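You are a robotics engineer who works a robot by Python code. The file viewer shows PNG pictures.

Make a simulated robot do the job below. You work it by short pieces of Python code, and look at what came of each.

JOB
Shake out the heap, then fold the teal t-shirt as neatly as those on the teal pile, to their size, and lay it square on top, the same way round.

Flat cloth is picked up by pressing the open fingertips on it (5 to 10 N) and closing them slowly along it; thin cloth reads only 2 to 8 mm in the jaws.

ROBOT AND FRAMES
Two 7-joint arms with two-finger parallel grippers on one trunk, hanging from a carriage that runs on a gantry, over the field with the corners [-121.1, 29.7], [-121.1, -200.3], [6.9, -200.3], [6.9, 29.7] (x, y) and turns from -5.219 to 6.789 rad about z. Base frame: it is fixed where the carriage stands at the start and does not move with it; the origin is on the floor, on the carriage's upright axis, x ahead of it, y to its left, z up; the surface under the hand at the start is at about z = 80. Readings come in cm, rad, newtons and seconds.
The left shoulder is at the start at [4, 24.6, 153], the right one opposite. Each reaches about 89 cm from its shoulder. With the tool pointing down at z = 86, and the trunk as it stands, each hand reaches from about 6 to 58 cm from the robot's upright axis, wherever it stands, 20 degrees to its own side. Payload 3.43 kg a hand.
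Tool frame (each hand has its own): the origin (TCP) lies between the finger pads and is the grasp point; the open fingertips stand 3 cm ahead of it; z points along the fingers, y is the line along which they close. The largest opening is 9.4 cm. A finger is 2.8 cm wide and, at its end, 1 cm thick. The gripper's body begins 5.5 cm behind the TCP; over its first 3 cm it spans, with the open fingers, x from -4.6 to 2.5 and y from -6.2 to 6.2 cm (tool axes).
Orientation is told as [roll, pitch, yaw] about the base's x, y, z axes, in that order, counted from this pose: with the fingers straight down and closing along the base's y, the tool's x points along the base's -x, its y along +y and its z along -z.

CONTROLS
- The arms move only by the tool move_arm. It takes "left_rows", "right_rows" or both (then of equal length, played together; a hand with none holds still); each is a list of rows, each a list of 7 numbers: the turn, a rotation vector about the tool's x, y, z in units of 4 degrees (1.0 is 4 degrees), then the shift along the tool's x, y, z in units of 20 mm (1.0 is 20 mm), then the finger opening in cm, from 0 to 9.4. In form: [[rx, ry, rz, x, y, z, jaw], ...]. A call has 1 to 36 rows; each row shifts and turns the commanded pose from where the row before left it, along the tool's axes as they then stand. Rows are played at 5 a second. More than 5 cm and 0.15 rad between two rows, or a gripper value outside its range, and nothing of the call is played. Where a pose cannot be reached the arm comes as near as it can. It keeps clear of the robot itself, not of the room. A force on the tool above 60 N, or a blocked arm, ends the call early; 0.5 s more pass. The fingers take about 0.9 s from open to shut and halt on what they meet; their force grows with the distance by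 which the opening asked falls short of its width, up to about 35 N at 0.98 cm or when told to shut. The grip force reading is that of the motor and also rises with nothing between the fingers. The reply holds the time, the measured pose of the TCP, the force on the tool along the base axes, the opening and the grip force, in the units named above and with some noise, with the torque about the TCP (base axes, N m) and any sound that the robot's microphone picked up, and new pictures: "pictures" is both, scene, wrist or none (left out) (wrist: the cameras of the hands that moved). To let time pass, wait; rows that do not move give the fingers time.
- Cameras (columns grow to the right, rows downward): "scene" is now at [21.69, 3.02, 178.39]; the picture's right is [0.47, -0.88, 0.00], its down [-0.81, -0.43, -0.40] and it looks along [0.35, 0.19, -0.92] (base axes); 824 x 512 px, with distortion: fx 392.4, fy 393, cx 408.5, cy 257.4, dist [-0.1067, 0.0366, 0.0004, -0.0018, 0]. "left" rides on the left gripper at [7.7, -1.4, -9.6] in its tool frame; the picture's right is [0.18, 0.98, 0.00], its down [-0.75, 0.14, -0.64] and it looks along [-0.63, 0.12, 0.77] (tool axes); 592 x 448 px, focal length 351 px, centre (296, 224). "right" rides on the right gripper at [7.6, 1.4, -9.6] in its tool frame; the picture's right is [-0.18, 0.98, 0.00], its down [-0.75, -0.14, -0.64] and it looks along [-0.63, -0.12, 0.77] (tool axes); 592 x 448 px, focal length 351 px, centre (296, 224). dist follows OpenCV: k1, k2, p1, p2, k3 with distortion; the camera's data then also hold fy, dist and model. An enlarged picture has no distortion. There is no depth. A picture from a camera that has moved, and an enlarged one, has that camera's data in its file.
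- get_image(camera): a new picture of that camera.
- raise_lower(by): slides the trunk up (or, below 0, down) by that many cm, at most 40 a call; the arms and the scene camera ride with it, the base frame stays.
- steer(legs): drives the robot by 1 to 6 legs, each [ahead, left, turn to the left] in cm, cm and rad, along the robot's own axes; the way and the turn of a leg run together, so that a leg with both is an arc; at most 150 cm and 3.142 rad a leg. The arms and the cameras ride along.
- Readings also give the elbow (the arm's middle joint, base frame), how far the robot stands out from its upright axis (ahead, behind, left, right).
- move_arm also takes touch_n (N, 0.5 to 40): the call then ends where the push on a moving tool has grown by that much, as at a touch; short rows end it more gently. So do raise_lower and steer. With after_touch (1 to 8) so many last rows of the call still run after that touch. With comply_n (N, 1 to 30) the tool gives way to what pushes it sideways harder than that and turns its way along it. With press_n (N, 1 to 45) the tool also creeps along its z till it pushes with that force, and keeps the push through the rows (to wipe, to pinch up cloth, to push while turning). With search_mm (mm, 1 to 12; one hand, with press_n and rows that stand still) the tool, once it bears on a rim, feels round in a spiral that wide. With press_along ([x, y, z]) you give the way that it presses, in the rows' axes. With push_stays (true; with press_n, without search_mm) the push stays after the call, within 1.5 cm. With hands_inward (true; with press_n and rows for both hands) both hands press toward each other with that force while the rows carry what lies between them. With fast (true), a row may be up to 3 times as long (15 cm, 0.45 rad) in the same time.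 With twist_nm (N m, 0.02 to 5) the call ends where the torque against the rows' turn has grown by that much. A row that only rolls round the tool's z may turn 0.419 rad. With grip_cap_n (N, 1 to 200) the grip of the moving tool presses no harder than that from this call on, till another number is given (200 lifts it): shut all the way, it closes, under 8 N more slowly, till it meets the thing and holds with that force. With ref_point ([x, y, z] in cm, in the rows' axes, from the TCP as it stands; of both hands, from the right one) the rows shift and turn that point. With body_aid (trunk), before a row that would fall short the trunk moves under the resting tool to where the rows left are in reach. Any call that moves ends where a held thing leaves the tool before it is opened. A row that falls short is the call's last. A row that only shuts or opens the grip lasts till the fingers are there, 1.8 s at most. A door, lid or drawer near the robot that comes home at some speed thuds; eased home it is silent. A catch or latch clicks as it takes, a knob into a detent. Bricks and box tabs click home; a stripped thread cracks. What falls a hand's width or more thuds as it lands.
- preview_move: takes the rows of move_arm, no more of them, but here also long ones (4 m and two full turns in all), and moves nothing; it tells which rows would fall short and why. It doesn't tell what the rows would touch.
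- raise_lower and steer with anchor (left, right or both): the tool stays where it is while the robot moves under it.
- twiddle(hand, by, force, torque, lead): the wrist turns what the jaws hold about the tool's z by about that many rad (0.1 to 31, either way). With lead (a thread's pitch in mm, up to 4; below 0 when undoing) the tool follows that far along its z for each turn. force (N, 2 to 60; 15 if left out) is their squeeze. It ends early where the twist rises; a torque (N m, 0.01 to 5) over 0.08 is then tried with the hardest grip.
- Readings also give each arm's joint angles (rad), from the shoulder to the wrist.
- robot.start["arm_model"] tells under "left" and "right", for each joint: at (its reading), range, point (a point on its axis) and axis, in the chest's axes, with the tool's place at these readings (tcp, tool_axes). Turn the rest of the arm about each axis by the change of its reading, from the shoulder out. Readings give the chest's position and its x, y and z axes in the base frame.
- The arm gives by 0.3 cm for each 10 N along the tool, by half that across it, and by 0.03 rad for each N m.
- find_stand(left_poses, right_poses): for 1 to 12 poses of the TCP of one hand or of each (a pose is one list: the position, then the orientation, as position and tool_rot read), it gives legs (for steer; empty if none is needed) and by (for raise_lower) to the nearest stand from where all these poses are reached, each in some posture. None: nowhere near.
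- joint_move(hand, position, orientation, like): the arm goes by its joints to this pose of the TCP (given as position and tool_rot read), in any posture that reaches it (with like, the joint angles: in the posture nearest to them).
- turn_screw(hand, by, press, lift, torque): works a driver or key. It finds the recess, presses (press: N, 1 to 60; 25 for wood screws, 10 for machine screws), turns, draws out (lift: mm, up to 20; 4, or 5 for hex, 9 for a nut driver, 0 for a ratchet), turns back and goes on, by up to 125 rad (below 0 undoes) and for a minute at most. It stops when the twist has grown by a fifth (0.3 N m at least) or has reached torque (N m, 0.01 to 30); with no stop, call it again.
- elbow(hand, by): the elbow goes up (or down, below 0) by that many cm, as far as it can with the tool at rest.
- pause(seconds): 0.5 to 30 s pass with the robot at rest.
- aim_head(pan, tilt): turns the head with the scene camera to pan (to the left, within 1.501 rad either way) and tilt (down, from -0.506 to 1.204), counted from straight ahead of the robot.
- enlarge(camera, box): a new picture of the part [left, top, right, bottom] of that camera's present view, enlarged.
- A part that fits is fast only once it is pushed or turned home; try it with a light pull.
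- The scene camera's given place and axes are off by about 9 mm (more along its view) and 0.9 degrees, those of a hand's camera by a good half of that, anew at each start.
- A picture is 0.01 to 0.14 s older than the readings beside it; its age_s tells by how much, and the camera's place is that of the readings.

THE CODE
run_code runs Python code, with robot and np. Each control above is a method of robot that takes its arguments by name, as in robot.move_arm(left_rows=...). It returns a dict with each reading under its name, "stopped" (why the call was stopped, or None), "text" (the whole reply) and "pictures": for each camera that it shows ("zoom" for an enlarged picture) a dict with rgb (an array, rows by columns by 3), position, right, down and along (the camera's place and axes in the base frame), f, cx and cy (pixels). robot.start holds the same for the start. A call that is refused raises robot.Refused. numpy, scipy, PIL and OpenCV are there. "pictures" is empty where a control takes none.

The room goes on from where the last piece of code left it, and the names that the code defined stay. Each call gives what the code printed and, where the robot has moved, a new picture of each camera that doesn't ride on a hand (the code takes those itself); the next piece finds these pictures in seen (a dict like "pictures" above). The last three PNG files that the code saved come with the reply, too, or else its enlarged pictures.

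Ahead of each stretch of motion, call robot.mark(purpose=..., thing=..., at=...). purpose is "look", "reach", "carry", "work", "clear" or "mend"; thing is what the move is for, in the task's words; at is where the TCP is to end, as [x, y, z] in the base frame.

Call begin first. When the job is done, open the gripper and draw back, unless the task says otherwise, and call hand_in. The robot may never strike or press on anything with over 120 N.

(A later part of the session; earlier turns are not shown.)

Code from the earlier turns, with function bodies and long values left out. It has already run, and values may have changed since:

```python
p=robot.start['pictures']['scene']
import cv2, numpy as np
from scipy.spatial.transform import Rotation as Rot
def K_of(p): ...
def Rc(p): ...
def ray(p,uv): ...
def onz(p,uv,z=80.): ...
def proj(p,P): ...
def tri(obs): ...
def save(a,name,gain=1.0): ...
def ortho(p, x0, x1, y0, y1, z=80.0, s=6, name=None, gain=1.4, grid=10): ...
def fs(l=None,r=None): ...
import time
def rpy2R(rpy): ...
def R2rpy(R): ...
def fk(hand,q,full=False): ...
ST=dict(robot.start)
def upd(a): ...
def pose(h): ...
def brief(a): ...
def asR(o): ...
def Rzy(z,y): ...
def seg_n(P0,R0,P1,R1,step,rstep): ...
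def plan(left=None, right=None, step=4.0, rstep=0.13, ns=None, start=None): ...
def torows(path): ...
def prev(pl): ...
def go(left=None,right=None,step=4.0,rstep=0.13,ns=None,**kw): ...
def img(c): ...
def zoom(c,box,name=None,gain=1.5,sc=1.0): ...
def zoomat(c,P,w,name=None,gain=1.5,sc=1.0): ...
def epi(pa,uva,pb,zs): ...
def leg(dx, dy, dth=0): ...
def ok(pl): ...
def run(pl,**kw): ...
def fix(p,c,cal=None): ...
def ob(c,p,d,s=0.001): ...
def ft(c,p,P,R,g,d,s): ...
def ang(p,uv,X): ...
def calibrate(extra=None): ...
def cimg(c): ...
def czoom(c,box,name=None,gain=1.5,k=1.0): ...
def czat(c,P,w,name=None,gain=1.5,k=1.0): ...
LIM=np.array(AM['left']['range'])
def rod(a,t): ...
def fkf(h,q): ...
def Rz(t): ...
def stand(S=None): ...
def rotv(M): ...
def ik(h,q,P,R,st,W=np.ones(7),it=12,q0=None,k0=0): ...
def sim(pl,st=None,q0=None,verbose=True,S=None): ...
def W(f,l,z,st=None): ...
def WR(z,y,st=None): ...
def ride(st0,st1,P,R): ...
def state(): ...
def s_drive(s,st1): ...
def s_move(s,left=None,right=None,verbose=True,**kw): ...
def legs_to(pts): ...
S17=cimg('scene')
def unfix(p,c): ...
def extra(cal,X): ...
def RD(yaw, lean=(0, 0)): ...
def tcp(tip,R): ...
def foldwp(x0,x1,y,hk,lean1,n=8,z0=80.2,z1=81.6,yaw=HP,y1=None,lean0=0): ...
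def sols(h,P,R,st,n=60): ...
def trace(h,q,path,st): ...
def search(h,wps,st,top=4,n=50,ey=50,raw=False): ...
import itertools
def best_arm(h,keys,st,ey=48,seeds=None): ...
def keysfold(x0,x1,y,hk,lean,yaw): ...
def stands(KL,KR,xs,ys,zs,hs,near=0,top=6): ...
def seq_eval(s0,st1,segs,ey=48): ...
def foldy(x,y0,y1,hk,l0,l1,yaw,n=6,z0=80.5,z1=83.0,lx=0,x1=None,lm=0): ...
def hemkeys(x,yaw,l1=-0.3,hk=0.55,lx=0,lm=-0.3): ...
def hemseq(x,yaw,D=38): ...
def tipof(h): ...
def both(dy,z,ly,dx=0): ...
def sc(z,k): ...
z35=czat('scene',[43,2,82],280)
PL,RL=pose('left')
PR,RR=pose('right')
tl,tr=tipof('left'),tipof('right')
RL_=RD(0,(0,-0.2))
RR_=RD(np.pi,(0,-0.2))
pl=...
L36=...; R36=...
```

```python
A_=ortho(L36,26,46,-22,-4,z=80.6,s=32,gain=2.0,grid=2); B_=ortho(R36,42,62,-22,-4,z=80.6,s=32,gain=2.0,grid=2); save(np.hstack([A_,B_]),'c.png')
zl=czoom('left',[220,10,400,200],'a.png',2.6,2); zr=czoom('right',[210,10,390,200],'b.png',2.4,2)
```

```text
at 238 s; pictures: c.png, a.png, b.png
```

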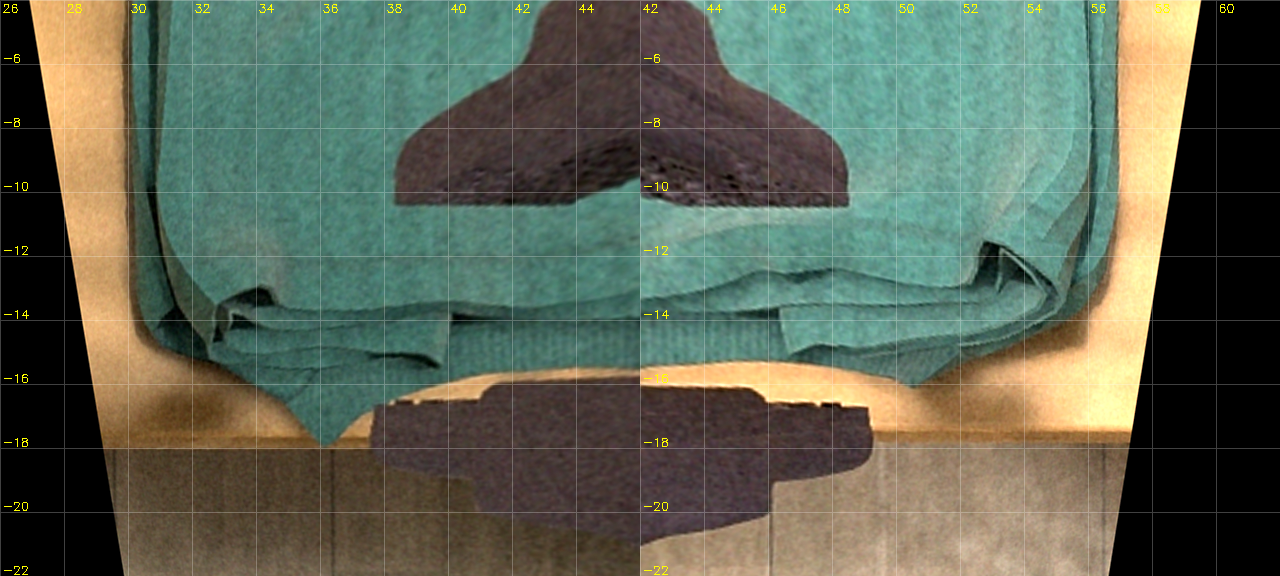

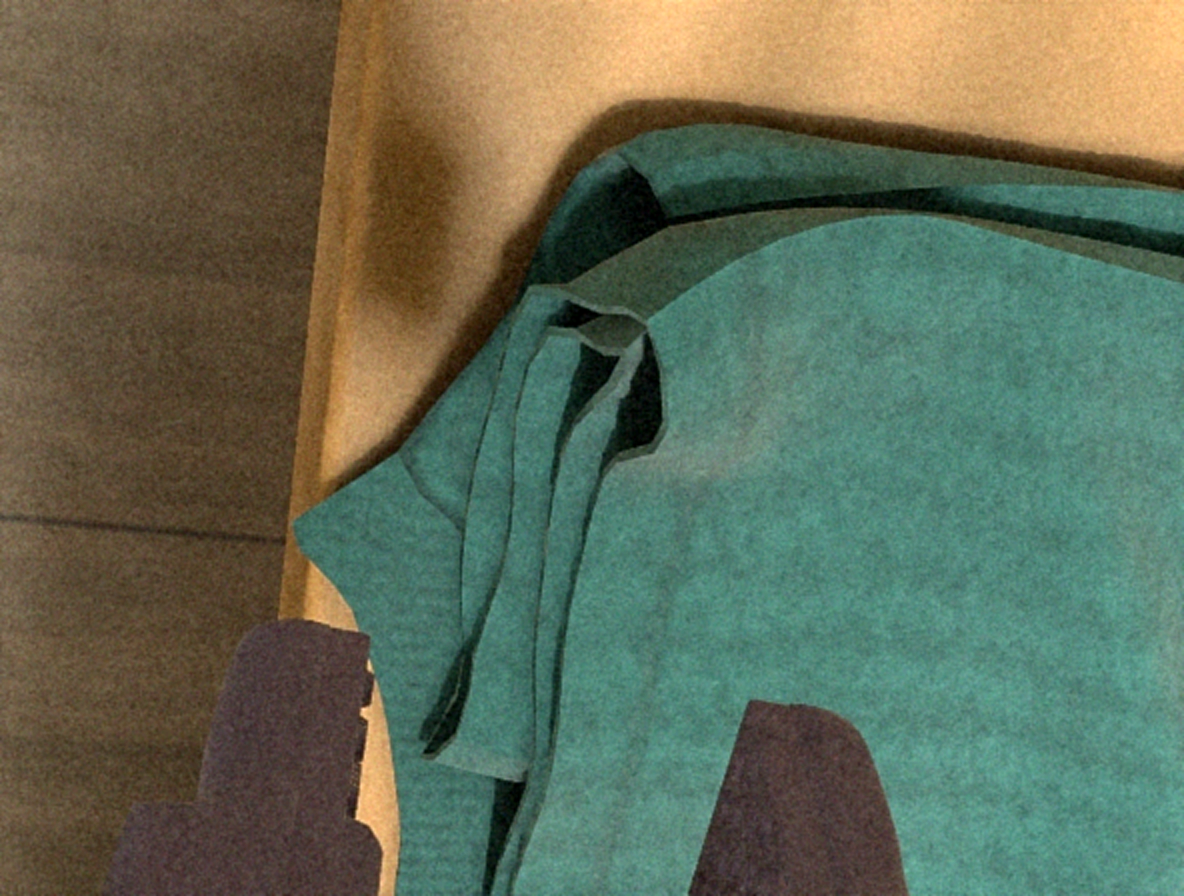

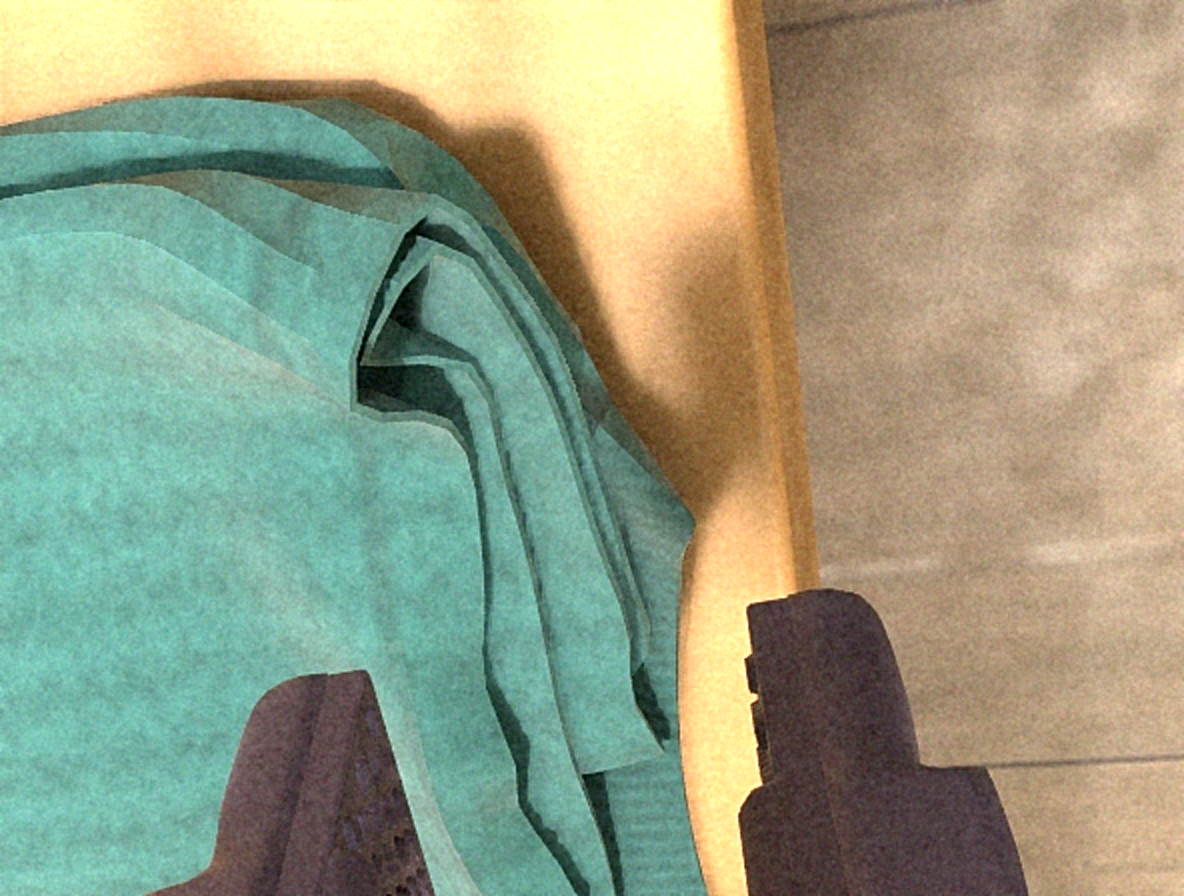

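```python
st17=(6.57,-19.24,126.63,1.16)
def torob(P,st): return (np.array(P)-np.array(st[:3]))@Rz(st[3])
S17c=fix(unfix(S17,'scene'),'scene')
o=torob(S17['position'],st17); print('cam',o)
for uv in [(565,375),(540,428),(522,445),(505,470),(482,490),(555,397),(535,460)]:
    d=ray(S17,uv)[0]@Rz(st17[3]); print(uv,'dir',d,'at l=0',o+d*(-o[1]/d[1]),'at f=10',o+d*((10-o[0])/d[0]),'at f=5',o+d*((5-o[0])/d[0]))
save(cv2.resize(S17['rgb'][300:512,440:824],None,fx=3,fy=3,interpolation=cv2.INTER_CUBIC),'a.png',2.2)
st=stand()
for dz in (-50,-40,-34,-28,-22,-16):
    R_=WR([0,1,0],[1,0,0]); 
    P_=W(3,0,st[2]+dz)
    pl=plan(right=[(W(22,-8,st[2]+dz),WR([-0.3,1,-0.3],[1,0.3,0]),3),(P_,WR([-0.5,1,0],[1,0.5,0]),3)],ns=[6,6])
    print(dz,robot.preview_move(right_rows=torows(pl['right']))['text'][:200])
```

```text
cam [19.26 -4.95 27.19]
(565, 375) dir [-0.29 -0.23 -0.93] at l=0 [25.41  0.   47.16] at f=10 [ 10.   -12.43  -2.91] at f=5 [  5.   -16.46 -19.16]
(540, 428) dir [-0.28 -0.1  -0.95] at l=0 [33.35  0.   74.91] at f=10 [10.   -8.21 -4.2 ] at f=5 [  5.    -9.97 -21.14]
(522, 445) dir [-0.26 -0.05 -0.96] at l=0 [ 46.24   0.   127.1 ] at f=10 [10.   -6.66 -7.12] at f=5 [  5.    -7.57 -25.64]
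(505, 470) dir [-0.25  0.02 -0.97] at l=0 [ -49.85    0.   -244.09] at f=10 [10.   -4.29 -9.17] at f=5 [  5.    -3.93 -28.8 ]
(482, 490) dir [-0.22  0.08 -0.97] at l=0 [  5.48   0.   -34.39] at f=10 [ 10.    -1.62 -14.21] at f=5 [  5.     0.17 -36.56]
(555, 397) dir [-0.29 -0.18 -0.94] at l=0 [27.28  0.   53.66] at f=10 [ 10.   -10.68  -3.38] at f=5 [  5.   -13.77 -19.88]
(535, 460) dir [-0.3  -0.03 -0.95] at l=0 [ 66.9    0.   180.62] at f=10 [10.   -5.92 -2.64] at f=5 [  5.    -6.44 -18.75]
-50 right hand would fall short: row 6, 7, 8, 9, 10, 11, 12 (row 6: the arm would meet the other arm; short by 4.7 cm and 0.454 rad; another posture of the arm reaches the last pose; with body_aid the rob
-40 right hand would fall short: row 4, 5, 6, 7, 8, 9, 10, 11, 12 (row 4: the arm would meet the other arm; short by 4.0 cm and 0.367 rad; another posture of the arm reaches the last pose; with body_aid t
-34 right hand would fall short: row 3, 4, 5, 6, 7, 8, 9, 10, 11, 12 (row 3: the arm would meet the other arm; short by 0.5 cm and 0.052 rad; another posture of the arm reaches the last pose; with body_ai
-28 right hand would fall short: row 3, 4, 5, 6, 7, 8, 9, 10, 11, 12 (row 3: the arm would meet the other arm; short by 2.1 cm and 0.175 rad; another posture of the arm reaches the last pose; with body_ai
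-22 right hand would fall short: row 3, 4, 5, 6, 7, 8, 9, 10, 11, 12 (row 3: the arm would meet the other arm; short by 3.3 cm and 0.227 rad; the last pose is in reach with the trunk moved by 5.0 cm; with
-16 right hand would fall short: row 3, 4, 5, 6, 7, 8, 9, 10, 11, 12 (row 3: the arm would meet the other arm; short by 3.0 cm and 0.192 rad; the last pose is in reach with the trunk moved by 15.0 cm; wit
at 238 s; pictures: scene, a.png
```

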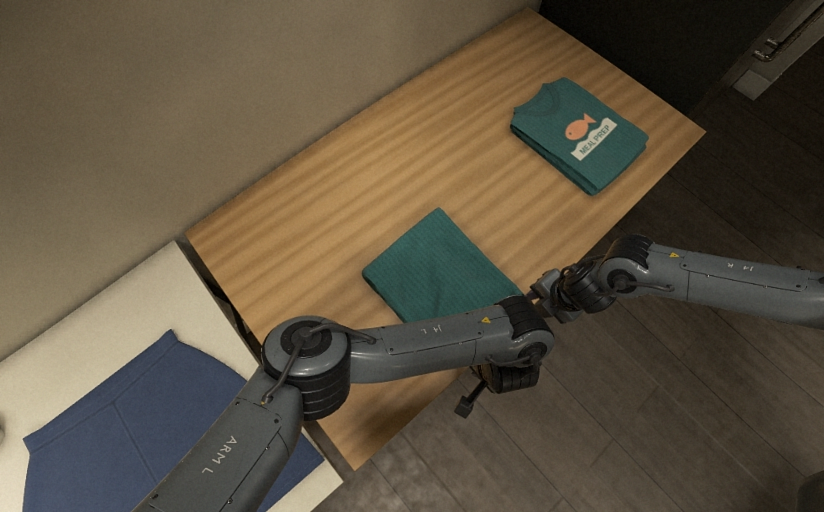

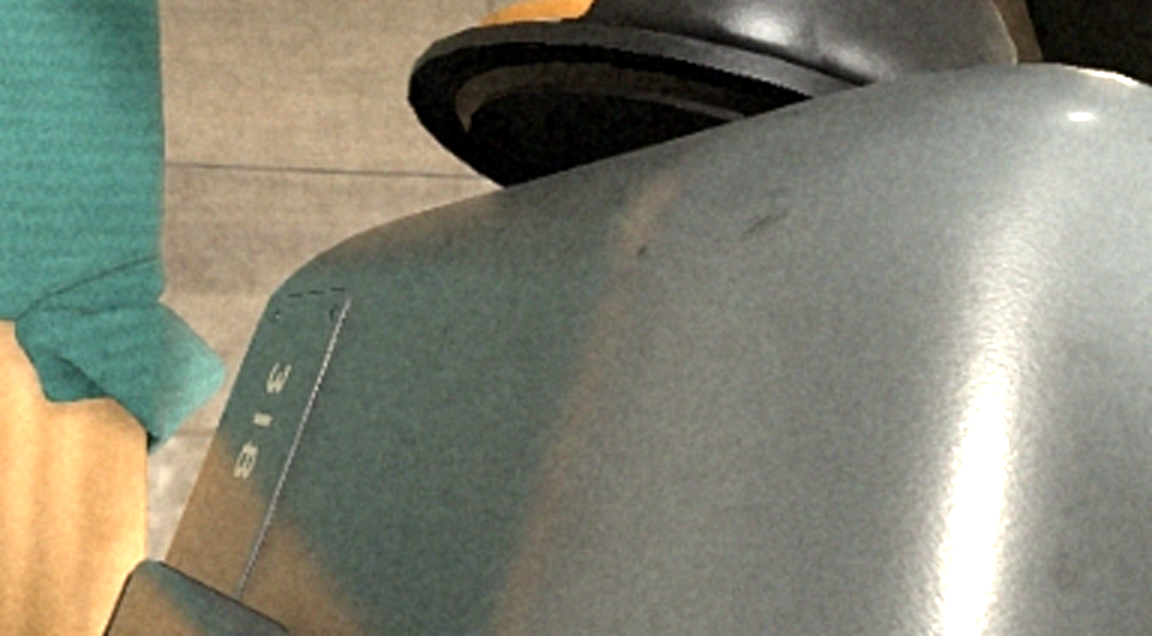

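```python
def RT(lx,ly,yaw=np.pi):
    # lx: fingers point toward +x by that angle; ly: wrist leans toward +y
    return Rot.from_rotvec([0,-lx,0]).as_matrix()@Rot.from_rotvec([-ly,0,0]).as_matrix()@rpy2R([0,0,yaw])
def wp(tip,lx,ly,j=0,yaw=np.pi): R=RT(lx,ly,yaw); return (tcp(tip,R),R,j)
def s_anchor(s,st1,h,n=8,verbose=True):
    q=s['q'][h]; st0=np.array(s['st']); Q=[];E=0;Z=[]
    for k in range(1,n+1):
        stk=tuple(st0+(np.array(st1)-st0)*k/n); q,ep,er,pts=ik(h,q,s['p'][h][0],s['p'][h][1],stk); Q.append(q); E=max(E,ep); Z.append(pts[3,2])
    s2=s_drive(s,st1); s2['q'][h]=q; s2['p'][h]=s['p'][h]; Q=np.array(Q)
    if verbose: print(' anchor err %.2f'%E,q,'margin',np.minimum(Q-LIM[:,0],LIM[:,1]-Q).min(0),'elbow',pts[3],'minz %.1f'%min(Z))
    return s2
def final(stP,xl=101.5,lean=0.8,zc=111,yc=-25,hd=-0.44,verbose=True):
    s=s_drive(state(),stP); print('ride',[s['p'][h][0] for h in s['p']])
    s=s_move(s,left=[wp([54,-13,88],0.1,-0.15,6)],right=[wp([32.7,-13.3,88],0.1,-0.15,6)])
    s=s_move(s,left=[wp([54,-10.5,80.8],0.1,-0.15)],right=[wp([32.7,-10.5,80.8],0.1,-0.15)])
    s=s_move(s,left=[wp([55,-14,96],0.3,-0.1),wp([62,-17,113],0.7,0)],right=[wp([33.7,-14,96],0.3,-0.1),wp([40.7,-17,113],0.7,0)])
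    d=np.array([6.6-stP[0],yc-stP[1],0]); s=s_drive(s,(6.6,yc,stP[2],hd)); print([s['p'][h][0] for h in s['p']])
    dz=stP[2]-zc
    s=s_move(s,left=[wp([xl,-27,92+dz],lean,0.1)],right=[wp([xl-21.3,-27,92+dz],lean,0.1)])
    s=s_drive(s,(6.6,yc+33,zc,hd))
    s=s_move(s,left=[wp([xl,6.5,88],lean,0.1)],right=[wp([xl-21.3,6.5,84],lean,0.1)])
    s=s_move(s,right=[wp([xl-28,6.5,100],lean,0.1)])
    s=s_anchor(s,(6.6,20,zc,-1.35),'left')
    s=s_move(s,left=[wp([115.6,21,87],0.95,0.1)])
    return s
s=final((0,-15,138,-0.44))
```

```text
ride [array([ 20.13, -40.36,  86.42]), array([ 22.37, -59.42,  86.47])]
 left n=14 err 0.00/0.00 q [ 1.38  0.56 -1.97  1.52 -1.2  -0.25 -0.14] margin [1.58 0.15 0.6  0.9  0.01 1.32 0.99] 
     elbow [ 47.4    7.05 131.19] maxy 7.0 minz 105.4 minx 32.9
 right n=14 err 0.00/0.00 q [ 1.22 -0.16 -1.92  1.54 -1.08 -0.38 -0.37] margin [1.74 0.24 0.63 0.56 0.38 1.45 2.63] 
     elbow [ 24.41 -44.48 125.78] maxy -16.6 minz 105.4 minx -1.7
 left n=2 err 0.00/0.00 q [ 1.26  0.55 -2.02  1.38 -1.04 -0.29 -0.25] margin [1.64 0.95 0.54 1.06 0.34 1.72 2.75] 
     elbow [ 46.41   7.13 127.44] maxy 7.2 minz 102.3 minx 46.4
 right n=2 err 0.00/0.00 q [ 1.09 -0.27 -2.03  1.29 -0.94 -0.38 -0.5 ] margin [1.81 0.13 0.53 1.09 0.45 1.62 2.5 ] 
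     elbow [ 23.08 -40.15 121.88] maxy -13.8 minz 102.3 minx 23.1
 left n=9 err 0.00/0.00 q [ 1.79  0.66 -1.87  1.95 -1.47 -0.59  0.18] margin [1.18 0.98 0.56 0.56 0.   1.41 2.82] 
     elbow [ 47.4   10.1  143.31] maxy 10.1 minz 106.0 minx 47.0
 right n=9 err 0.00/0.00 q [ 1.76 -0.2  -1.71  1.98 -1.46 -0.59  0.19] margin [1.21 0.17 0.58 0.54 0.   1.39 2.59] 
     elbow [ 26.32 -43.97 143.63] maxy -14.4 minz 106.0 minx 23.9
[array([ 66.73, -27.  , 115.22]), array([ 45.43, -27.  , 115.22])]
 left n=9 err 0.00/0.00 q [ 1.64  0.18 -2.13  0.21 -0.75  0.17 -0.87] margin [1.18 0.59 0.44 0.17 0.09 1.41 2.13] 
     elbow [ 52.84 -15.59 138.58] maxy 1.6 minz 130.3 minx 52.8
 right n=9 err 10.34/0.26 q [ 1.31 -0.4  -0.79  0.68 -1.05 -1.2  -1.47] margin [1.21 0.   0.81 0.64 0.06 0.81 1.53] 
     elbow [ 33.25 -47.84 132.23] maxy -25.3 minz 130.3 minx 32.9
 left n=3 err 0.00/0.00 q [ 1.57  0.21 -2.04  0.23 -0.71  0.09 -0.92] margin [1.35 0.6  0.49 0.18 0.72 1.88 2.08] 
     elbow [ 53.07  18.16 109.7 ] maxy 18.2 minz 103.2 minx 52.9
 right n=3 err 12.02/0.35 q [ 1.14 -0.4  -0.95  0.69 -0.6  -1.12 -1.83] margin [1.68 0.   1.6  0.59 0.4  0.78 1.17] 
     elbow [ 31.88 -13.89 100.05] maxy 3.9 minz 99.3 minx 31.9
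 right n=5 err 7.05/0.16 q [ 1.65 -0.4  -1.21  0.75 -1.33 -0.77 -0.97] margin [1.32 0.   1.31 0.67 0.14 0.9  1.17] 
     elbow [ 33.54 -14.27 114.42] maxy 5.8 minz 100.7 minx 32.1
 anchor err 0.00 [ 1.7   1.79 -1.71  1.36 -0.91 -0.55 -0.89] margin [1.27 0.77 0.83 0.62 0.56 1.46 1.99] elbow [ 63.46  33.11 110.03] minz 110.0
 left n=6 err 0.00/0.00 q [ 1.62  1.7  -1.96  0.7  -0.43 -0.05 -1.14] margin [1.28 0.74 0.6  0.66 0.64 1.5  1.83] 
     elbow [ 64.35  30.23 109.73] maxy 34.1 minz 99.7 minx 63.1
at 238 s; pictures: none, as the robot has not moved
```

```python
def feas(h,P,R,st,seeds):
    best=None
    for q0 in seeds:
        q,ep,er,pts=ik(h,q0,P,R,st,it=25)
        if ep<0.05 and er<0.01:
            m=np.minimum(q-LIM[:,0],LIM[:,1]-q); m[3]-=0.15
            if best is None or m.min()>best[0]: best=(m.min(),q,pts[3])
    return best
SL=[np.array([1.5,0.3,-2.0,0.7,-0.7,0,-0.9])]; SR=[np.array([1.4,-0.1,-1.6,0.9,-0.8,-0.3,-0.9]),np.array([1.5,-0.1,-2.2,0.9,-0.5,0.3,-1.3])]
res=[]
for hd,dyc,zc,lean,lyr in itertools.product([-0.4,-0.3,-0.2,-0.1,0],[0,5,10,15],[110,116],[0.8,0.95],[0.0,-0.3]):
    st1=(6.6,dyc,zc,hd); best=None
    for xl in np.arange(92,106,1.0):
        l=wp([xl,0,89],lean,0.15); r_=wp([xl-21.3,0,89],lean,lyr)
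        fl=feas('left',l[0],l[1],st1,SL)
        if not fl or fl[0]<0.03: break
        fr=feas('right',r_[0],r_[1],st1,SR)
        if fr and fr[0]>0.03: best=(xl,hd,dyc,zc,lean,lyr,fl[1],fr[1])
    if best: res.append(best)
res.sort(key=lambda r_:-r_[0])
for r_ in res[:12]: print(r_)
print([r_ for r_ in res if r_[4]==0.8 and r_[5]==0][:3]); print([r_ for r_ in res if r_[3]==116][:3])
```

```text
(np.float64(103.0), -0.4, 0, 110, 0.95, -0.3, array([ 1.6 ,  0.35, -1.99,  0.5 , -0.54, -0.09, -0.93]), array([ 1.52, -0.31, -1.67,  0.71, -0.52, -0.2 , -1.18]))
(np.float64(103.0), -0.4, 0, 116, 0.95, -0.3, array([ 1.48,  0.27, -2.01,  0.33, -0.44, -0.04, -0.94]), array([ 1.42, -0.35, -1.74,  0.62, -0.42, -0.17, -1.23]))
(np.float64(102.0), -0.4, 5, 110, 0.95, 0.0, array([ 1.58,  0.2 , -1.99,  0.35, -0.57, -0.07, -0.91]), array([ 1.58, -0.32, -1.71,  0.78, -0.7 , -0.48, -1.02]))
(np.float64(102.0), -0.4, 5, 110, 0.95, -0.3, array([ 1.58,  0.2 , -1.99,  0.35, -0.57, -0.07, -0.91]), array([ 1.53, -0.14, -1.67,  0.91, -0.52, -0.23, -1.18]))
(np.float64(101.0), -0.4, 0, 110, 0.8, -0.3, array([ 1.64,  0.29, -2.  ,  0.4 , -0.7 ,  0.06, -0.93]), array([ 1.56, -0.35, -1.61,  0.65, -0.71, -0.12, -1.14]))
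(np.float64(101.0), -0.4, 0, 116, 0.8, -0.3, array([ 1.51,  0.22, -2.04,  0.25, -0.6 ,  0.12, -0.92]), array([ 1.46, -0.37, -1.68,  0.59, -0.61, -0.12, -1.18]))
(np.float64(101.0), -0.4, 5, 116, 0.95, 0.0, array([ 1.5 ,  0.22, -2.  ,  0.41, -0.48, -0.14, -0.89]), array([ 1.48, -0.3 , -1.78,  0.81, -0.6 , -0.53, -1.04]))
(np.float64(101.0), -0.4, 5, 116, 0.95, -0.3, array([ 1.5 ,  0.22, -2.  ,  0.41, -0.48, -0.14, -0.89]), array([ 1.44, -0.13, -1.73,  0.92, -0.41, -0.26, -1.21]))
(np.float64(101.0), -0.3, 0, 110, 0.95, 0.0, array([ 1.58,  0.17, -2.  ,  0.39, -0.54, -0.05, -0.94]), array([ 1.58, -0.27, -1.69,  0.88, -0.78, -0.6 , -0.92]))
(np.float64(101.0), -0.3, 0, 110, 0.95, -0.3, array([ 1.58,  0.17, -2.  ,  0.39, -0.54, -0.05, -0.94]), array([ 1.54, -0.07, -1.66,  1.05, -0.55, -0.37, -1.08]))
(np.float64(100.0), -0.4, 10, 110, 0.95, 0.0, array([ 1.57,  0.09, -1.99,  0.29, -0.6 , -0.1 , -0.89]), array([ 1.59, -0.12, -1.7 ,  1.04, -0.71, -0.54, -0.99]))
(np.float64(100.0), -0.4, 10, 110, 0.95, -0.3, array([ 1.57,  0.09, -1.99,  0.29, -0.6 , -0.1 , -0.89]), array([ 1.53,  0.03, -1.66,  1.11, -0.52, -0.25, -1.18]))
[(np.float64(99.0), -0.4, 5, 110, 0.8, 0.0, array([ 1.64,  0.24, -1.98,  0.46, -0.74, -0.02, -0.87]), array([ 1.61, -0.32, -1.64,  0.8 , -0.91, -0.42, -0.97])), (np.float64(99.0), -0.4, 5, 116, 0.8, 0.0, array([ 1.53,  0.19, -2.  ,  0.36, -0.64, -0.  , -0.87]), array([ 1.51, -0.33, -1.71,  0.77, -0.8 , -0.44, -1.  ])), (np.float64(98.0), -0.3, 0, 110, 0.8, 0.0, array([ 1.65,  0.21, -1.98,  0.49, -0.71,  0.01, -0.9 ]), array([ 1.61, -0.28, -1.61,  0.88, -0.98, -0.52, -0.85]))]
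[(np.float64(103.0), -0.4, 0, 116, 0.95, -0.3, array([ 1.48,  0.27, -2.01,  0.33, -0.44, -0.04, -0.94]), array([ 1.42, -0.35, -1.74,  0.62, -0.42, -0.17, -1.23])), (np.float64(101.0), -0.4, 0, 116, 0.8, -0.3, array([ 1.51,  0.22, -2.04,  0.25, -0.6 ,  0.12, -0.92]), array([ 1.46, -0.37, -1.68,  0.59, -0.61, -0.12, -1.18])), (np.float64(101.0), -0.4, 5, 116, 0.95, 0.0, array([ 1.5 ,  0.22, -2.  ,  0.41, -0.48, -0.14, -0.89]), array([ 1.48, -0.3 , -1.78,  0.81, -0.6 , -0.53, -1.04]))]
at 238 s; pictures: none, as the robot has not moved
```

```python
import inspect
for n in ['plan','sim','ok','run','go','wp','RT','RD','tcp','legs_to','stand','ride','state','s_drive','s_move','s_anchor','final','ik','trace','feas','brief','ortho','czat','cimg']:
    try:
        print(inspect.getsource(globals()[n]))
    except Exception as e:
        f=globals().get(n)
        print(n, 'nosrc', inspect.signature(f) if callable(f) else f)
p=cimg('scene'); save(p['rgb'],'sc')
```

```text
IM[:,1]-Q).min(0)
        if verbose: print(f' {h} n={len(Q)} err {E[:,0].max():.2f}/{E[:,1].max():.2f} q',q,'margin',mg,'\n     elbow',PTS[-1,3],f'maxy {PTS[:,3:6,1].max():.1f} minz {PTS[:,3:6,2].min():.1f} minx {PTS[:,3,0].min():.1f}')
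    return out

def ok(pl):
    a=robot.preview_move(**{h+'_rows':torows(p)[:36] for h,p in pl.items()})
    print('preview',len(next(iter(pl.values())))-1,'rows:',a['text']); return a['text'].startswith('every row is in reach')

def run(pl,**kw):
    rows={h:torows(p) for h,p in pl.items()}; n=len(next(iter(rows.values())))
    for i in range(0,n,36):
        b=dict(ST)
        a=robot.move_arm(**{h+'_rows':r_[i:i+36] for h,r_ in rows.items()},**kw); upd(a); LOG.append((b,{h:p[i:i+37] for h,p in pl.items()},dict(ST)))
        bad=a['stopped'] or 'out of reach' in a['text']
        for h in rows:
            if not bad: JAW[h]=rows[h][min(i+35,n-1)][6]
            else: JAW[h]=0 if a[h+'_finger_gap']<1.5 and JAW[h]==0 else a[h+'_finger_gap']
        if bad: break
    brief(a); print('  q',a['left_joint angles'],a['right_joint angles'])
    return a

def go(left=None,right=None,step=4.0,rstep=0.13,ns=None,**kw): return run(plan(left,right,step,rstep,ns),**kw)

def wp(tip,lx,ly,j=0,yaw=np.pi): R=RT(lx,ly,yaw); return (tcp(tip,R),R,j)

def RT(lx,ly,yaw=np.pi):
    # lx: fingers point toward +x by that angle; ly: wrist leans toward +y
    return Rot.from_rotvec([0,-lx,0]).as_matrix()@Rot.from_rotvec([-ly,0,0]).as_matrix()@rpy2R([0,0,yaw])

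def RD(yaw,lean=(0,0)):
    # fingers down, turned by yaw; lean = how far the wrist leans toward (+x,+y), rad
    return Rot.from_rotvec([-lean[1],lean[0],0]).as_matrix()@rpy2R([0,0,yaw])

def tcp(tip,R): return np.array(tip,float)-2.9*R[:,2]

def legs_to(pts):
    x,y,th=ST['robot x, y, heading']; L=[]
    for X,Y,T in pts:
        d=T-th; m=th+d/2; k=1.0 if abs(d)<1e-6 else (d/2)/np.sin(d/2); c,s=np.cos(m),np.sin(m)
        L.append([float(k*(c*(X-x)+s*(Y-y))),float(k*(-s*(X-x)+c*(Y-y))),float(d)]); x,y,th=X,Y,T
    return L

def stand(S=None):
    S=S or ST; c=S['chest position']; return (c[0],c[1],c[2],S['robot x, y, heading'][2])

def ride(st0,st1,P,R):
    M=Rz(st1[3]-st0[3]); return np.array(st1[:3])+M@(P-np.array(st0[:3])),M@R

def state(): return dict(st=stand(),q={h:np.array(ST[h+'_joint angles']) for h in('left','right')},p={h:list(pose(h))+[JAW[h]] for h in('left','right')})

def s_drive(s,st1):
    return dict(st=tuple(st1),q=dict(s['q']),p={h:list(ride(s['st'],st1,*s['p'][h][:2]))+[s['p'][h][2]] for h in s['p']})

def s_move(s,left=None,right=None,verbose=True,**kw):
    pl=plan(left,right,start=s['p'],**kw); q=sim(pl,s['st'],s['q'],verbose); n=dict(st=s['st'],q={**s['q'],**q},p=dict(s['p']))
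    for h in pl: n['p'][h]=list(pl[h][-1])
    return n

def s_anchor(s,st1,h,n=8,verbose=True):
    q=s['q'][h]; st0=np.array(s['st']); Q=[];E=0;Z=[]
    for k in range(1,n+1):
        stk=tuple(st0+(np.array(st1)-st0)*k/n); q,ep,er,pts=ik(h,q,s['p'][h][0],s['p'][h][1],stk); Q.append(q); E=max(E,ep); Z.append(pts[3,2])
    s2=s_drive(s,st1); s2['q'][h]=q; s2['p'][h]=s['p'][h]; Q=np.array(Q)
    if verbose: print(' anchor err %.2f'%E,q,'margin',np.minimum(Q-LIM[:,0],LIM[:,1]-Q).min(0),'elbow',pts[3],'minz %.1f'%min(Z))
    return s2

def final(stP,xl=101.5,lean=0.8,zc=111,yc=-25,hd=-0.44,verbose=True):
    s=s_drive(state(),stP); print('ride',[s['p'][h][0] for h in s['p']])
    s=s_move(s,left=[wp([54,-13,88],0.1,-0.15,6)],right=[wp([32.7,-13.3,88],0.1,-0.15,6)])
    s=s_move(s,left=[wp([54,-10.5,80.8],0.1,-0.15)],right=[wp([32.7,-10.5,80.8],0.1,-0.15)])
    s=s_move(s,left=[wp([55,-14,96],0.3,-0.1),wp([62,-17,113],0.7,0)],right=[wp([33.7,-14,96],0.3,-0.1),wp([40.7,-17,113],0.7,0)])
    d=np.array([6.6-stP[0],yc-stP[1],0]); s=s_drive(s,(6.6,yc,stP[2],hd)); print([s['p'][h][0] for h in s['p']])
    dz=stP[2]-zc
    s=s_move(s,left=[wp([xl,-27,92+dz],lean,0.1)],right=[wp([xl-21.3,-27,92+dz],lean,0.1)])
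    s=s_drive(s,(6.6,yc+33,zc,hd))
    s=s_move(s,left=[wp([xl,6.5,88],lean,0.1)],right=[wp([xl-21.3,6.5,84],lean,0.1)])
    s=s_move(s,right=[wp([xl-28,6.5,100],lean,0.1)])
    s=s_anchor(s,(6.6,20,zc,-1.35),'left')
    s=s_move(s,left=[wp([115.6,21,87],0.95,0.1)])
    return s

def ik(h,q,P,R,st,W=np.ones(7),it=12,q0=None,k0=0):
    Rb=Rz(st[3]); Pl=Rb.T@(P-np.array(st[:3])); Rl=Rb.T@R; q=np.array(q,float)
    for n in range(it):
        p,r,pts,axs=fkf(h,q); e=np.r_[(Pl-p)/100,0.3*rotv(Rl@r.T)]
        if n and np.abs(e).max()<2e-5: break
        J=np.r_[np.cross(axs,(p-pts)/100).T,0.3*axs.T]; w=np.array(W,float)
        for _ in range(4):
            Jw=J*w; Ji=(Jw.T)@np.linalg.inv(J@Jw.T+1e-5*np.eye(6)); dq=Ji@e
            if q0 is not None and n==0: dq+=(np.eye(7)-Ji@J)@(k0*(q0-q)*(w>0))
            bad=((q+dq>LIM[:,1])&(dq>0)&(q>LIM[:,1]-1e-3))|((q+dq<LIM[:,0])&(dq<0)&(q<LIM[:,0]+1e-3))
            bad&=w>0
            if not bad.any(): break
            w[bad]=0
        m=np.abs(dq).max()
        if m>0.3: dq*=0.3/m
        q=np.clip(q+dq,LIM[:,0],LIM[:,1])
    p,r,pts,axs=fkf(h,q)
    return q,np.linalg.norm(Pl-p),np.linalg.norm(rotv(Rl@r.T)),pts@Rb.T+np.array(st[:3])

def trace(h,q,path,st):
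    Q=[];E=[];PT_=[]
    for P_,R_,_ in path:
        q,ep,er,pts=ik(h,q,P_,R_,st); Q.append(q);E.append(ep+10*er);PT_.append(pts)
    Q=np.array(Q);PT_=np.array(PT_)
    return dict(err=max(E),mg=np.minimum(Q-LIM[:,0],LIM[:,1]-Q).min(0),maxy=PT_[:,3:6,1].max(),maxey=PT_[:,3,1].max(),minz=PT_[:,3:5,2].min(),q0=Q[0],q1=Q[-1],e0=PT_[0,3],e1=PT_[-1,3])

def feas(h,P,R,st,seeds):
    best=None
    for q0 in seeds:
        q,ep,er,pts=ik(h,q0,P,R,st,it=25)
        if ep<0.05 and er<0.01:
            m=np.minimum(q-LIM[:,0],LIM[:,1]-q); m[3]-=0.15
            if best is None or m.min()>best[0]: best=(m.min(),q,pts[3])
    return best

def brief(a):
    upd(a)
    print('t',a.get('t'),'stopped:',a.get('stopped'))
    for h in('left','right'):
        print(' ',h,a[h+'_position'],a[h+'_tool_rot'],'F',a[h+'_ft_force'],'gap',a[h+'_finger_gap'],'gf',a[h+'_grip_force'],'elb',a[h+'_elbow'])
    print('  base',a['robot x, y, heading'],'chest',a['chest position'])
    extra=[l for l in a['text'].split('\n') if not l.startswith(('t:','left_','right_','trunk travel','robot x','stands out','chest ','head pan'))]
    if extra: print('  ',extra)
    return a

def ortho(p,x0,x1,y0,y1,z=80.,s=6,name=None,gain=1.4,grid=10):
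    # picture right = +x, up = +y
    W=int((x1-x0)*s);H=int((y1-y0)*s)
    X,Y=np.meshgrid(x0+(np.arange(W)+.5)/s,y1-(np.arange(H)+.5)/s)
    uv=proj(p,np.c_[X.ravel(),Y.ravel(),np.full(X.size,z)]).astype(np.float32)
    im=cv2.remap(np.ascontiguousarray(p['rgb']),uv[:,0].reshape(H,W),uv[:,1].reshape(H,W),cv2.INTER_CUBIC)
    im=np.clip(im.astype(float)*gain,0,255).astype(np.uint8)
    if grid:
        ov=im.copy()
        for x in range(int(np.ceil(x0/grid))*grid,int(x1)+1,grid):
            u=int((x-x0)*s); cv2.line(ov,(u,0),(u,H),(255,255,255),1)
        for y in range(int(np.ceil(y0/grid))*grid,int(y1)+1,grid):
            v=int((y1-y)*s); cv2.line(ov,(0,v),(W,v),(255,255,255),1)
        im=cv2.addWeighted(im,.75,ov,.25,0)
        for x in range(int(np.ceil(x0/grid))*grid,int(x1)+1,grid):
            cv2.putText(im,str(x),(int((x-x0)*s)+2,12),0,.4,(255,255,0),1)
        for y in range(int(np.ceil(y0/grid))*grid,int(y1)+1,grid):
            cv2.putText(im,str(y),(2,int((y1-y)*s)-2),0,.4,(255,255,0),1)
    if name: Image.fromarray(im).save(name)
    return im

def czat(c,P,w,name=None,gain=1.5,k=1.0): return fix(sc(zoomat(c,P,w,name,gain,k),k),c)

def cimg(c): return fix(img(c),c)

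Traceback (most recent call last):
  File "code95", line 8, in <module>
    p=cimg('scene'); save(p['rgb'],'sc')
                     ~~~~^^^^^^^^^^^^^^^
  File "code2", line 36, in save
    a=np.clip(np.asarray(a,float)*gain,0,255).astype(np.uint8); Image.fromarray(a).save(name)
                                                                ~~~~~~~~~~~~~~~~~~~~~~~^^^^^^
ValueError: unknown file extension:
at 238 s; pictures: none, as the robot has not moved
```

```python
p=cimg('scene'); save(p['rgb'],'sc.png',1.3)
ortho(p,10,130,-25,45,80.5,7,'or.png')
print(ST['text'] if 'text' in ST else ST.keys())
```

```text
t: 238.4
left_position: [33.73, -17.7, 94.04]
left_tool_rot: [0.197, 0.002, 0.002]
left_ft_force: [-0.6, -0.2, -0.2]
left_wrist_torque: [0.01, -0.12, -0.17]
left_finger_gap: 3.01
left_grip_force: 0.2
left_joint angles: [0.935, -0.34, -1.782, 1.148, -1.449, -0.721, 2.121]
left_elbow: [12.4, -4.9, 126.7]
right_position: [52.93, -17.81, 94.09]
right_tool_rot: [-0.201, 0.002, 3.138]
right_ft_force: [-0.3, -1.7, -1.3]
right_wrist_torque: [0.29, -0.13, -0.13]
right_finger_gap: 3.01
right_grip_force: 0.0
right_joint angles: [1.159, 1.059, -1.92, 1.84, -0.702, -0.387, 0.054]
right_elbow: [62.0, -44.8, 137.0]
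left joints allow a turn about the tool's z of: [5.236, -0.873]
right joints allow a turn about the tool's z of: [3.142, -3.142]
trunk travel left (down, up): [-60.8, 17.3]
robot x, y, heading: [6.04, -34.28, 1.008]
stands out: [44.0, 9.0, 32.0, 60.0]
chest position: [6.1, -34.57, 145.62]
chest axes: [[0.5324, 0.8465, 0.0], [-0.8465, 0.5324, -0.0001], [-0.0001, 0.0, 1.0]]
head pan, tilt: [-0.152, 1.199]
stops so far: 2
at 238 s; pictures: sc.png, or.png
```

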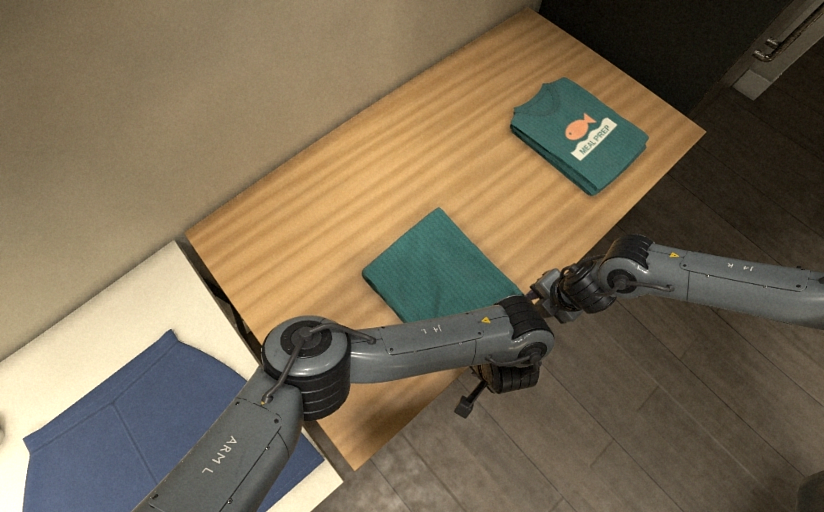

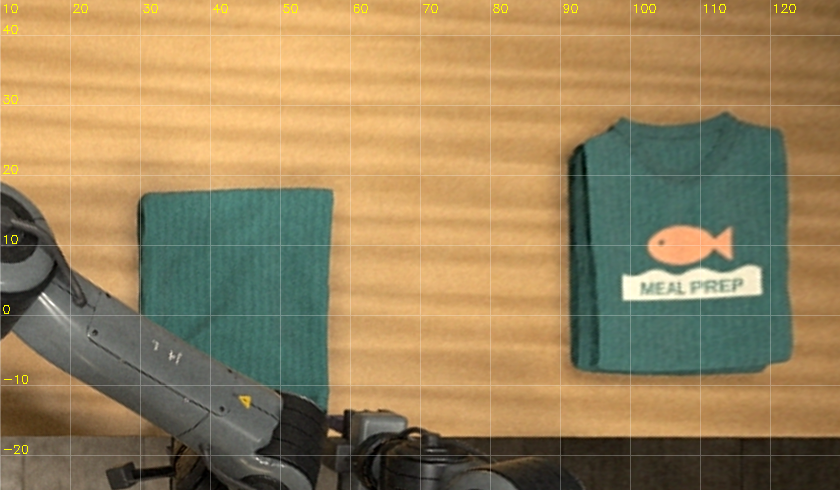

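```python
def prev(left=None,right=None):
    pl=plan(left,right,step=40,rstep=1.0)
    a=robot.preview_move(**{h+'_rows':torows(p)[:36] for h,p in pl.items()})
    return a['text']
st=stand(); c=np.array(st[:3]); M=Rz(st[3])
def B(v): return c+M@np.array(v,float)
def toolR(z,y):
    z=M@np.array(z,float); z/=np.linalg.norm(z); y=M@np.array(y,float); y-=y@z*z; y/=np.linalg.norm(y); return np.c_[np.cross(y,z),y,z]
print(M.T@(pose('left')[0]-c), M.T@(pose('right')[0]-c))
print(M.T@pose('right')[1])
# right hand sweeps under the trunk, pointing left/back
for d in (45,40,35,30,25,20,15,10):
    R1=toolR([-0.5,0.8,-0.1],[0.8,0.5,0])
    out=[]
    t=prev(left=[(B([35,40,-45]),None,None)],right=[(None,None,None),(B([25,-25,-d]),R1,None),(B([0,0,-d]),R1,None)])
    print(d,t[:330])
```

```text
[ 29.01 -14.37 -51.58] [ 39.16 -30.66 -51.53]
[[ 0.53 -0.83  0.17]
 [-0.85 -0.52  0.1 ]
 [ 0.   -0.2  -0.98]]
45 every row is in reach
40 every row is in reach
35 every row is in reach
30 every row is in reach
25 right hand would fall short: row 7 (row 7: joint 4 at its end (1 is at the shoulder); short by 13.3 cm and 0.0 rad; the last pose is in reach with the trunk moved by 5.0 cm; with body_aid the robot looks for a place from which the rows are in reach)
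20 right hand would fall short: row 7 (row 7: joint 4 at its end (1 is at the shoulder); short by 19.9 cm and 0.0 rad; the last pose is in reach with the trunk moved by 10.0 cm; with body_aid the robot looks for a place from which the rows are in reach)
15 right hand would fall short: row 7 (row 7: joint 4 at its end (1 is at the shoulder); short by 23.7 cm and 0.0 rad; the last pose is in reach with the trunk moved by 15.0 cm; with body_aid the robot looks for a place from which the rows are in reach)
10 right hand would fall short: row 7 (row 7: joint 4 at its end (1 is at the shoulder); short by 26.0 cm and 0.0 rad; no clear posture reaches the last pose from here; with body_aid the robot looks for a place from which the rows are in reach)
at 238 s; pictures: scene
```

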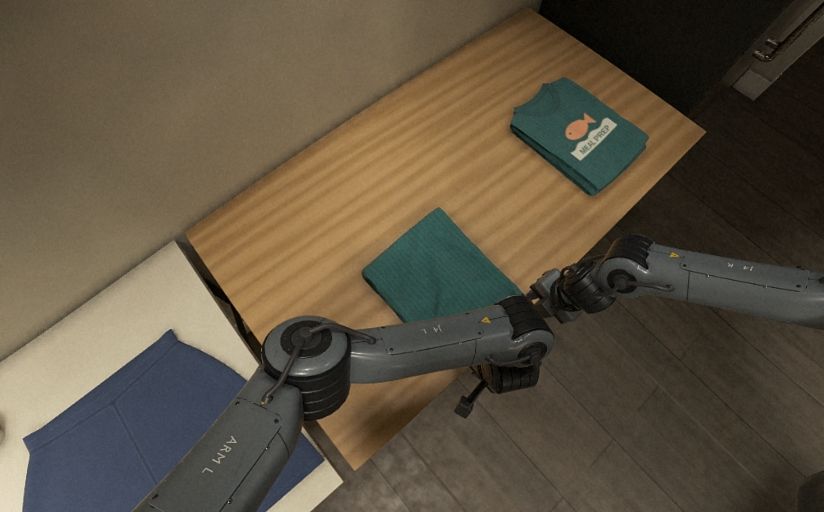

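```python
for d in (30,25,20,16,12,8,4,0):
    R1=toolR([-0.5,0.8,-0.1],[0.8,0.5,0]); R2=toolR([-0.2,0.7,0.7],[1,0.3,0])
    t=prev(left=[(B([35,40,-45]),None,None)],right=[(None,None,None),(B([25,-25,-35]),R1,None),(B([0,8,-35]),R2,None),(B([0,8,-d]),R2,None)])
    print(d,t[:230])
for d in (30,25,20,16,12,8,4,0):
    R1=toolR([-0.5,0.8,-0.1],[0.8,0.5,0]); R2=toolR([-0.8,0.5,0.4],[0.5,0.8,0])
    t=prev(left=[(B([35,40,-45]),None,None)],right=[(None,None,None),(B([25,-25,-35]),R1,None),(B([0,10,-35]),R2,None),(B([0,10,-d]),R2,None)])
    print(d,t[:230])
```

```text
30 every row is in reach
25 every row is in reach
20 every row is in reach
16 right hand would fall short: row 9 (row 9: the arm would meet the robot's body; short by 3.4 cm and 0.0 rad; the last pose is in reach with the trunk moved by 5.0 cm; with body_aid the robot looks for a place from which the rows a
12 right hand would fall short: row 9 (row 9: the arm would meet the robot's body; short by 7.5 cm and 0.0 rad; the last pose is in reach with the trunk moved by 10.0 cm; with body_aid the robot looks for a place from which the rows 
8 right hand would fall short: row 9 (row 9: the arm would meet the robot's body; short by 11.4 cm and 0.0 rad; the last pose is in reach with the trunk moved by 15.0 cm; with body_aid the robot looks for a place from which the rows
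4 right hand would fall short: row 9 (row 9: the arm would meet the robot's body; short by 15.5 cm and 0.0 rad; no clear posture reaches the last pose from here; with body_aid the robot looks for a place from which the rows are in r
0 right hand would fall short: row 9 (row 9: the arm would meet the robot's body; short by 19.4 cm and 0.0 rad; no clear posture reaches the last pose from here; with body_aid the robot looks for a place from which the rows are in r
30 every row is in reach
25 every row is in reach
20 every row is in reach
16 right hand would fall short: row 9 (row 9: the arm would meet the robot's body; short by 2.8 cm and 0.0 rad; the last pose is in reach with the trunk moved by 5.0 cm; with body_aid the robot looks for a place from which the rows a
12 right hand would fall short: row 9 (row 9: the arm would meet the robot's body; short by 6.8 cm and 0.0 rad; the last pose is in reach with the trunk moved by 10.0 cm; with body_aid the robot looks for a place from which the rows 
8 right hand would fall short: row 9 (row 9: the arm would meet the robot's body; short by 10.8 cm and 0.0 rad; the last pose is in reach with the trunk moved by 15.0 cm; with body_aid the robot looks for a place from which the rows
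4 right hand would fall short: row 9 (row 9: the arm would meet the robot's body; short by 14.8 cm and 0.0 rad; the last pose is in reach with the trunk moved by 15.0 cm; with body_aid the robot looks for a place from which the rows
0 right hand would fall short: row 9 (row 9: the arm would meet the robot's body; short by 18.8 cm and 0.0 rad; no clear posture reaches the last pose from here; with body_aid the robot looks for a place from which the rows are in r
at 238 s; pictures: scene
```

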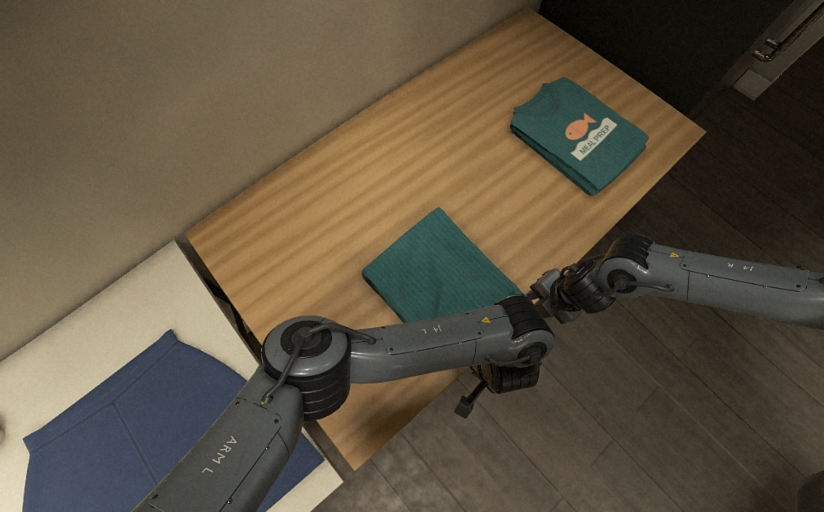

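```python
pl_=cimg('left'); pr_=cimg('right')
save(np.hstack([pl_['rgb'],pr_['rgb']]),'hands.png',1.5)
a=ortho(pl_,25,62,-24,2,80.6,16,None,1.7,5); b=ortho(pr_,25,62,-24,2,80.6,16,None,1.7,5)
save(np.hstack([a,b]),'ho.png',1.0)
```

```text
at 238 s; pictures: hands.png, ho.png
```

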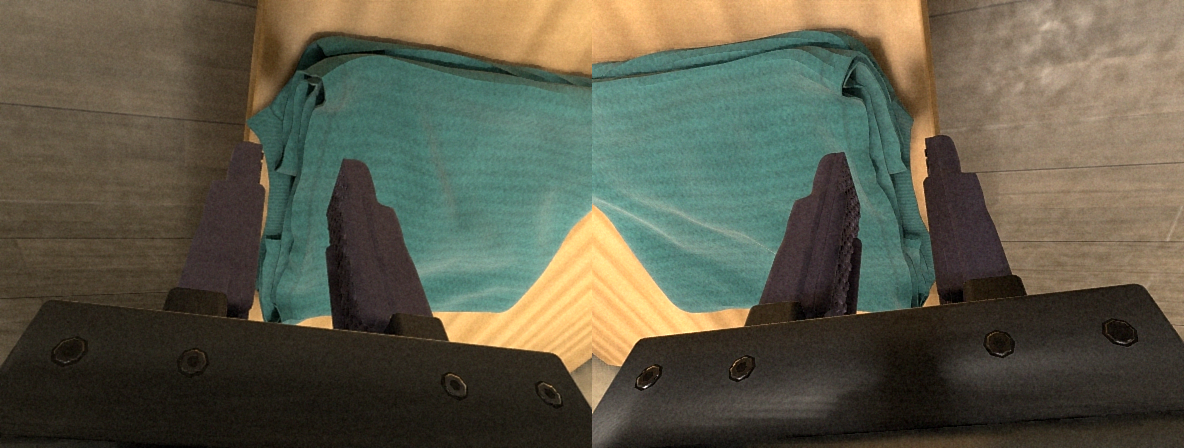

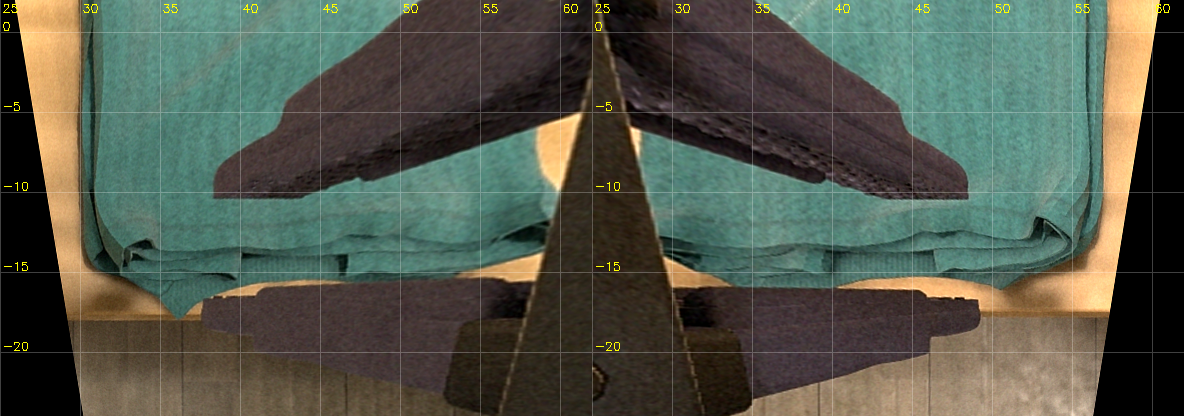

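```python
zl=czat('left',[33.5,-13,81],14,'zl.png',1.9); zr=czat('right',[53,-12.5,81],14,'zr.png',1.9)
a=ortho(zl,28,40,-19,-7,81.2,45,None,1.9,1); b=ortho(zr,47,59,-19,-7,81.2,45,None,1.9,1)
save(np.hstack([a,b]),'ho.png',1.0)
```

```text
at 238 s; pictures: zl.png, zr.png, ho.png
```

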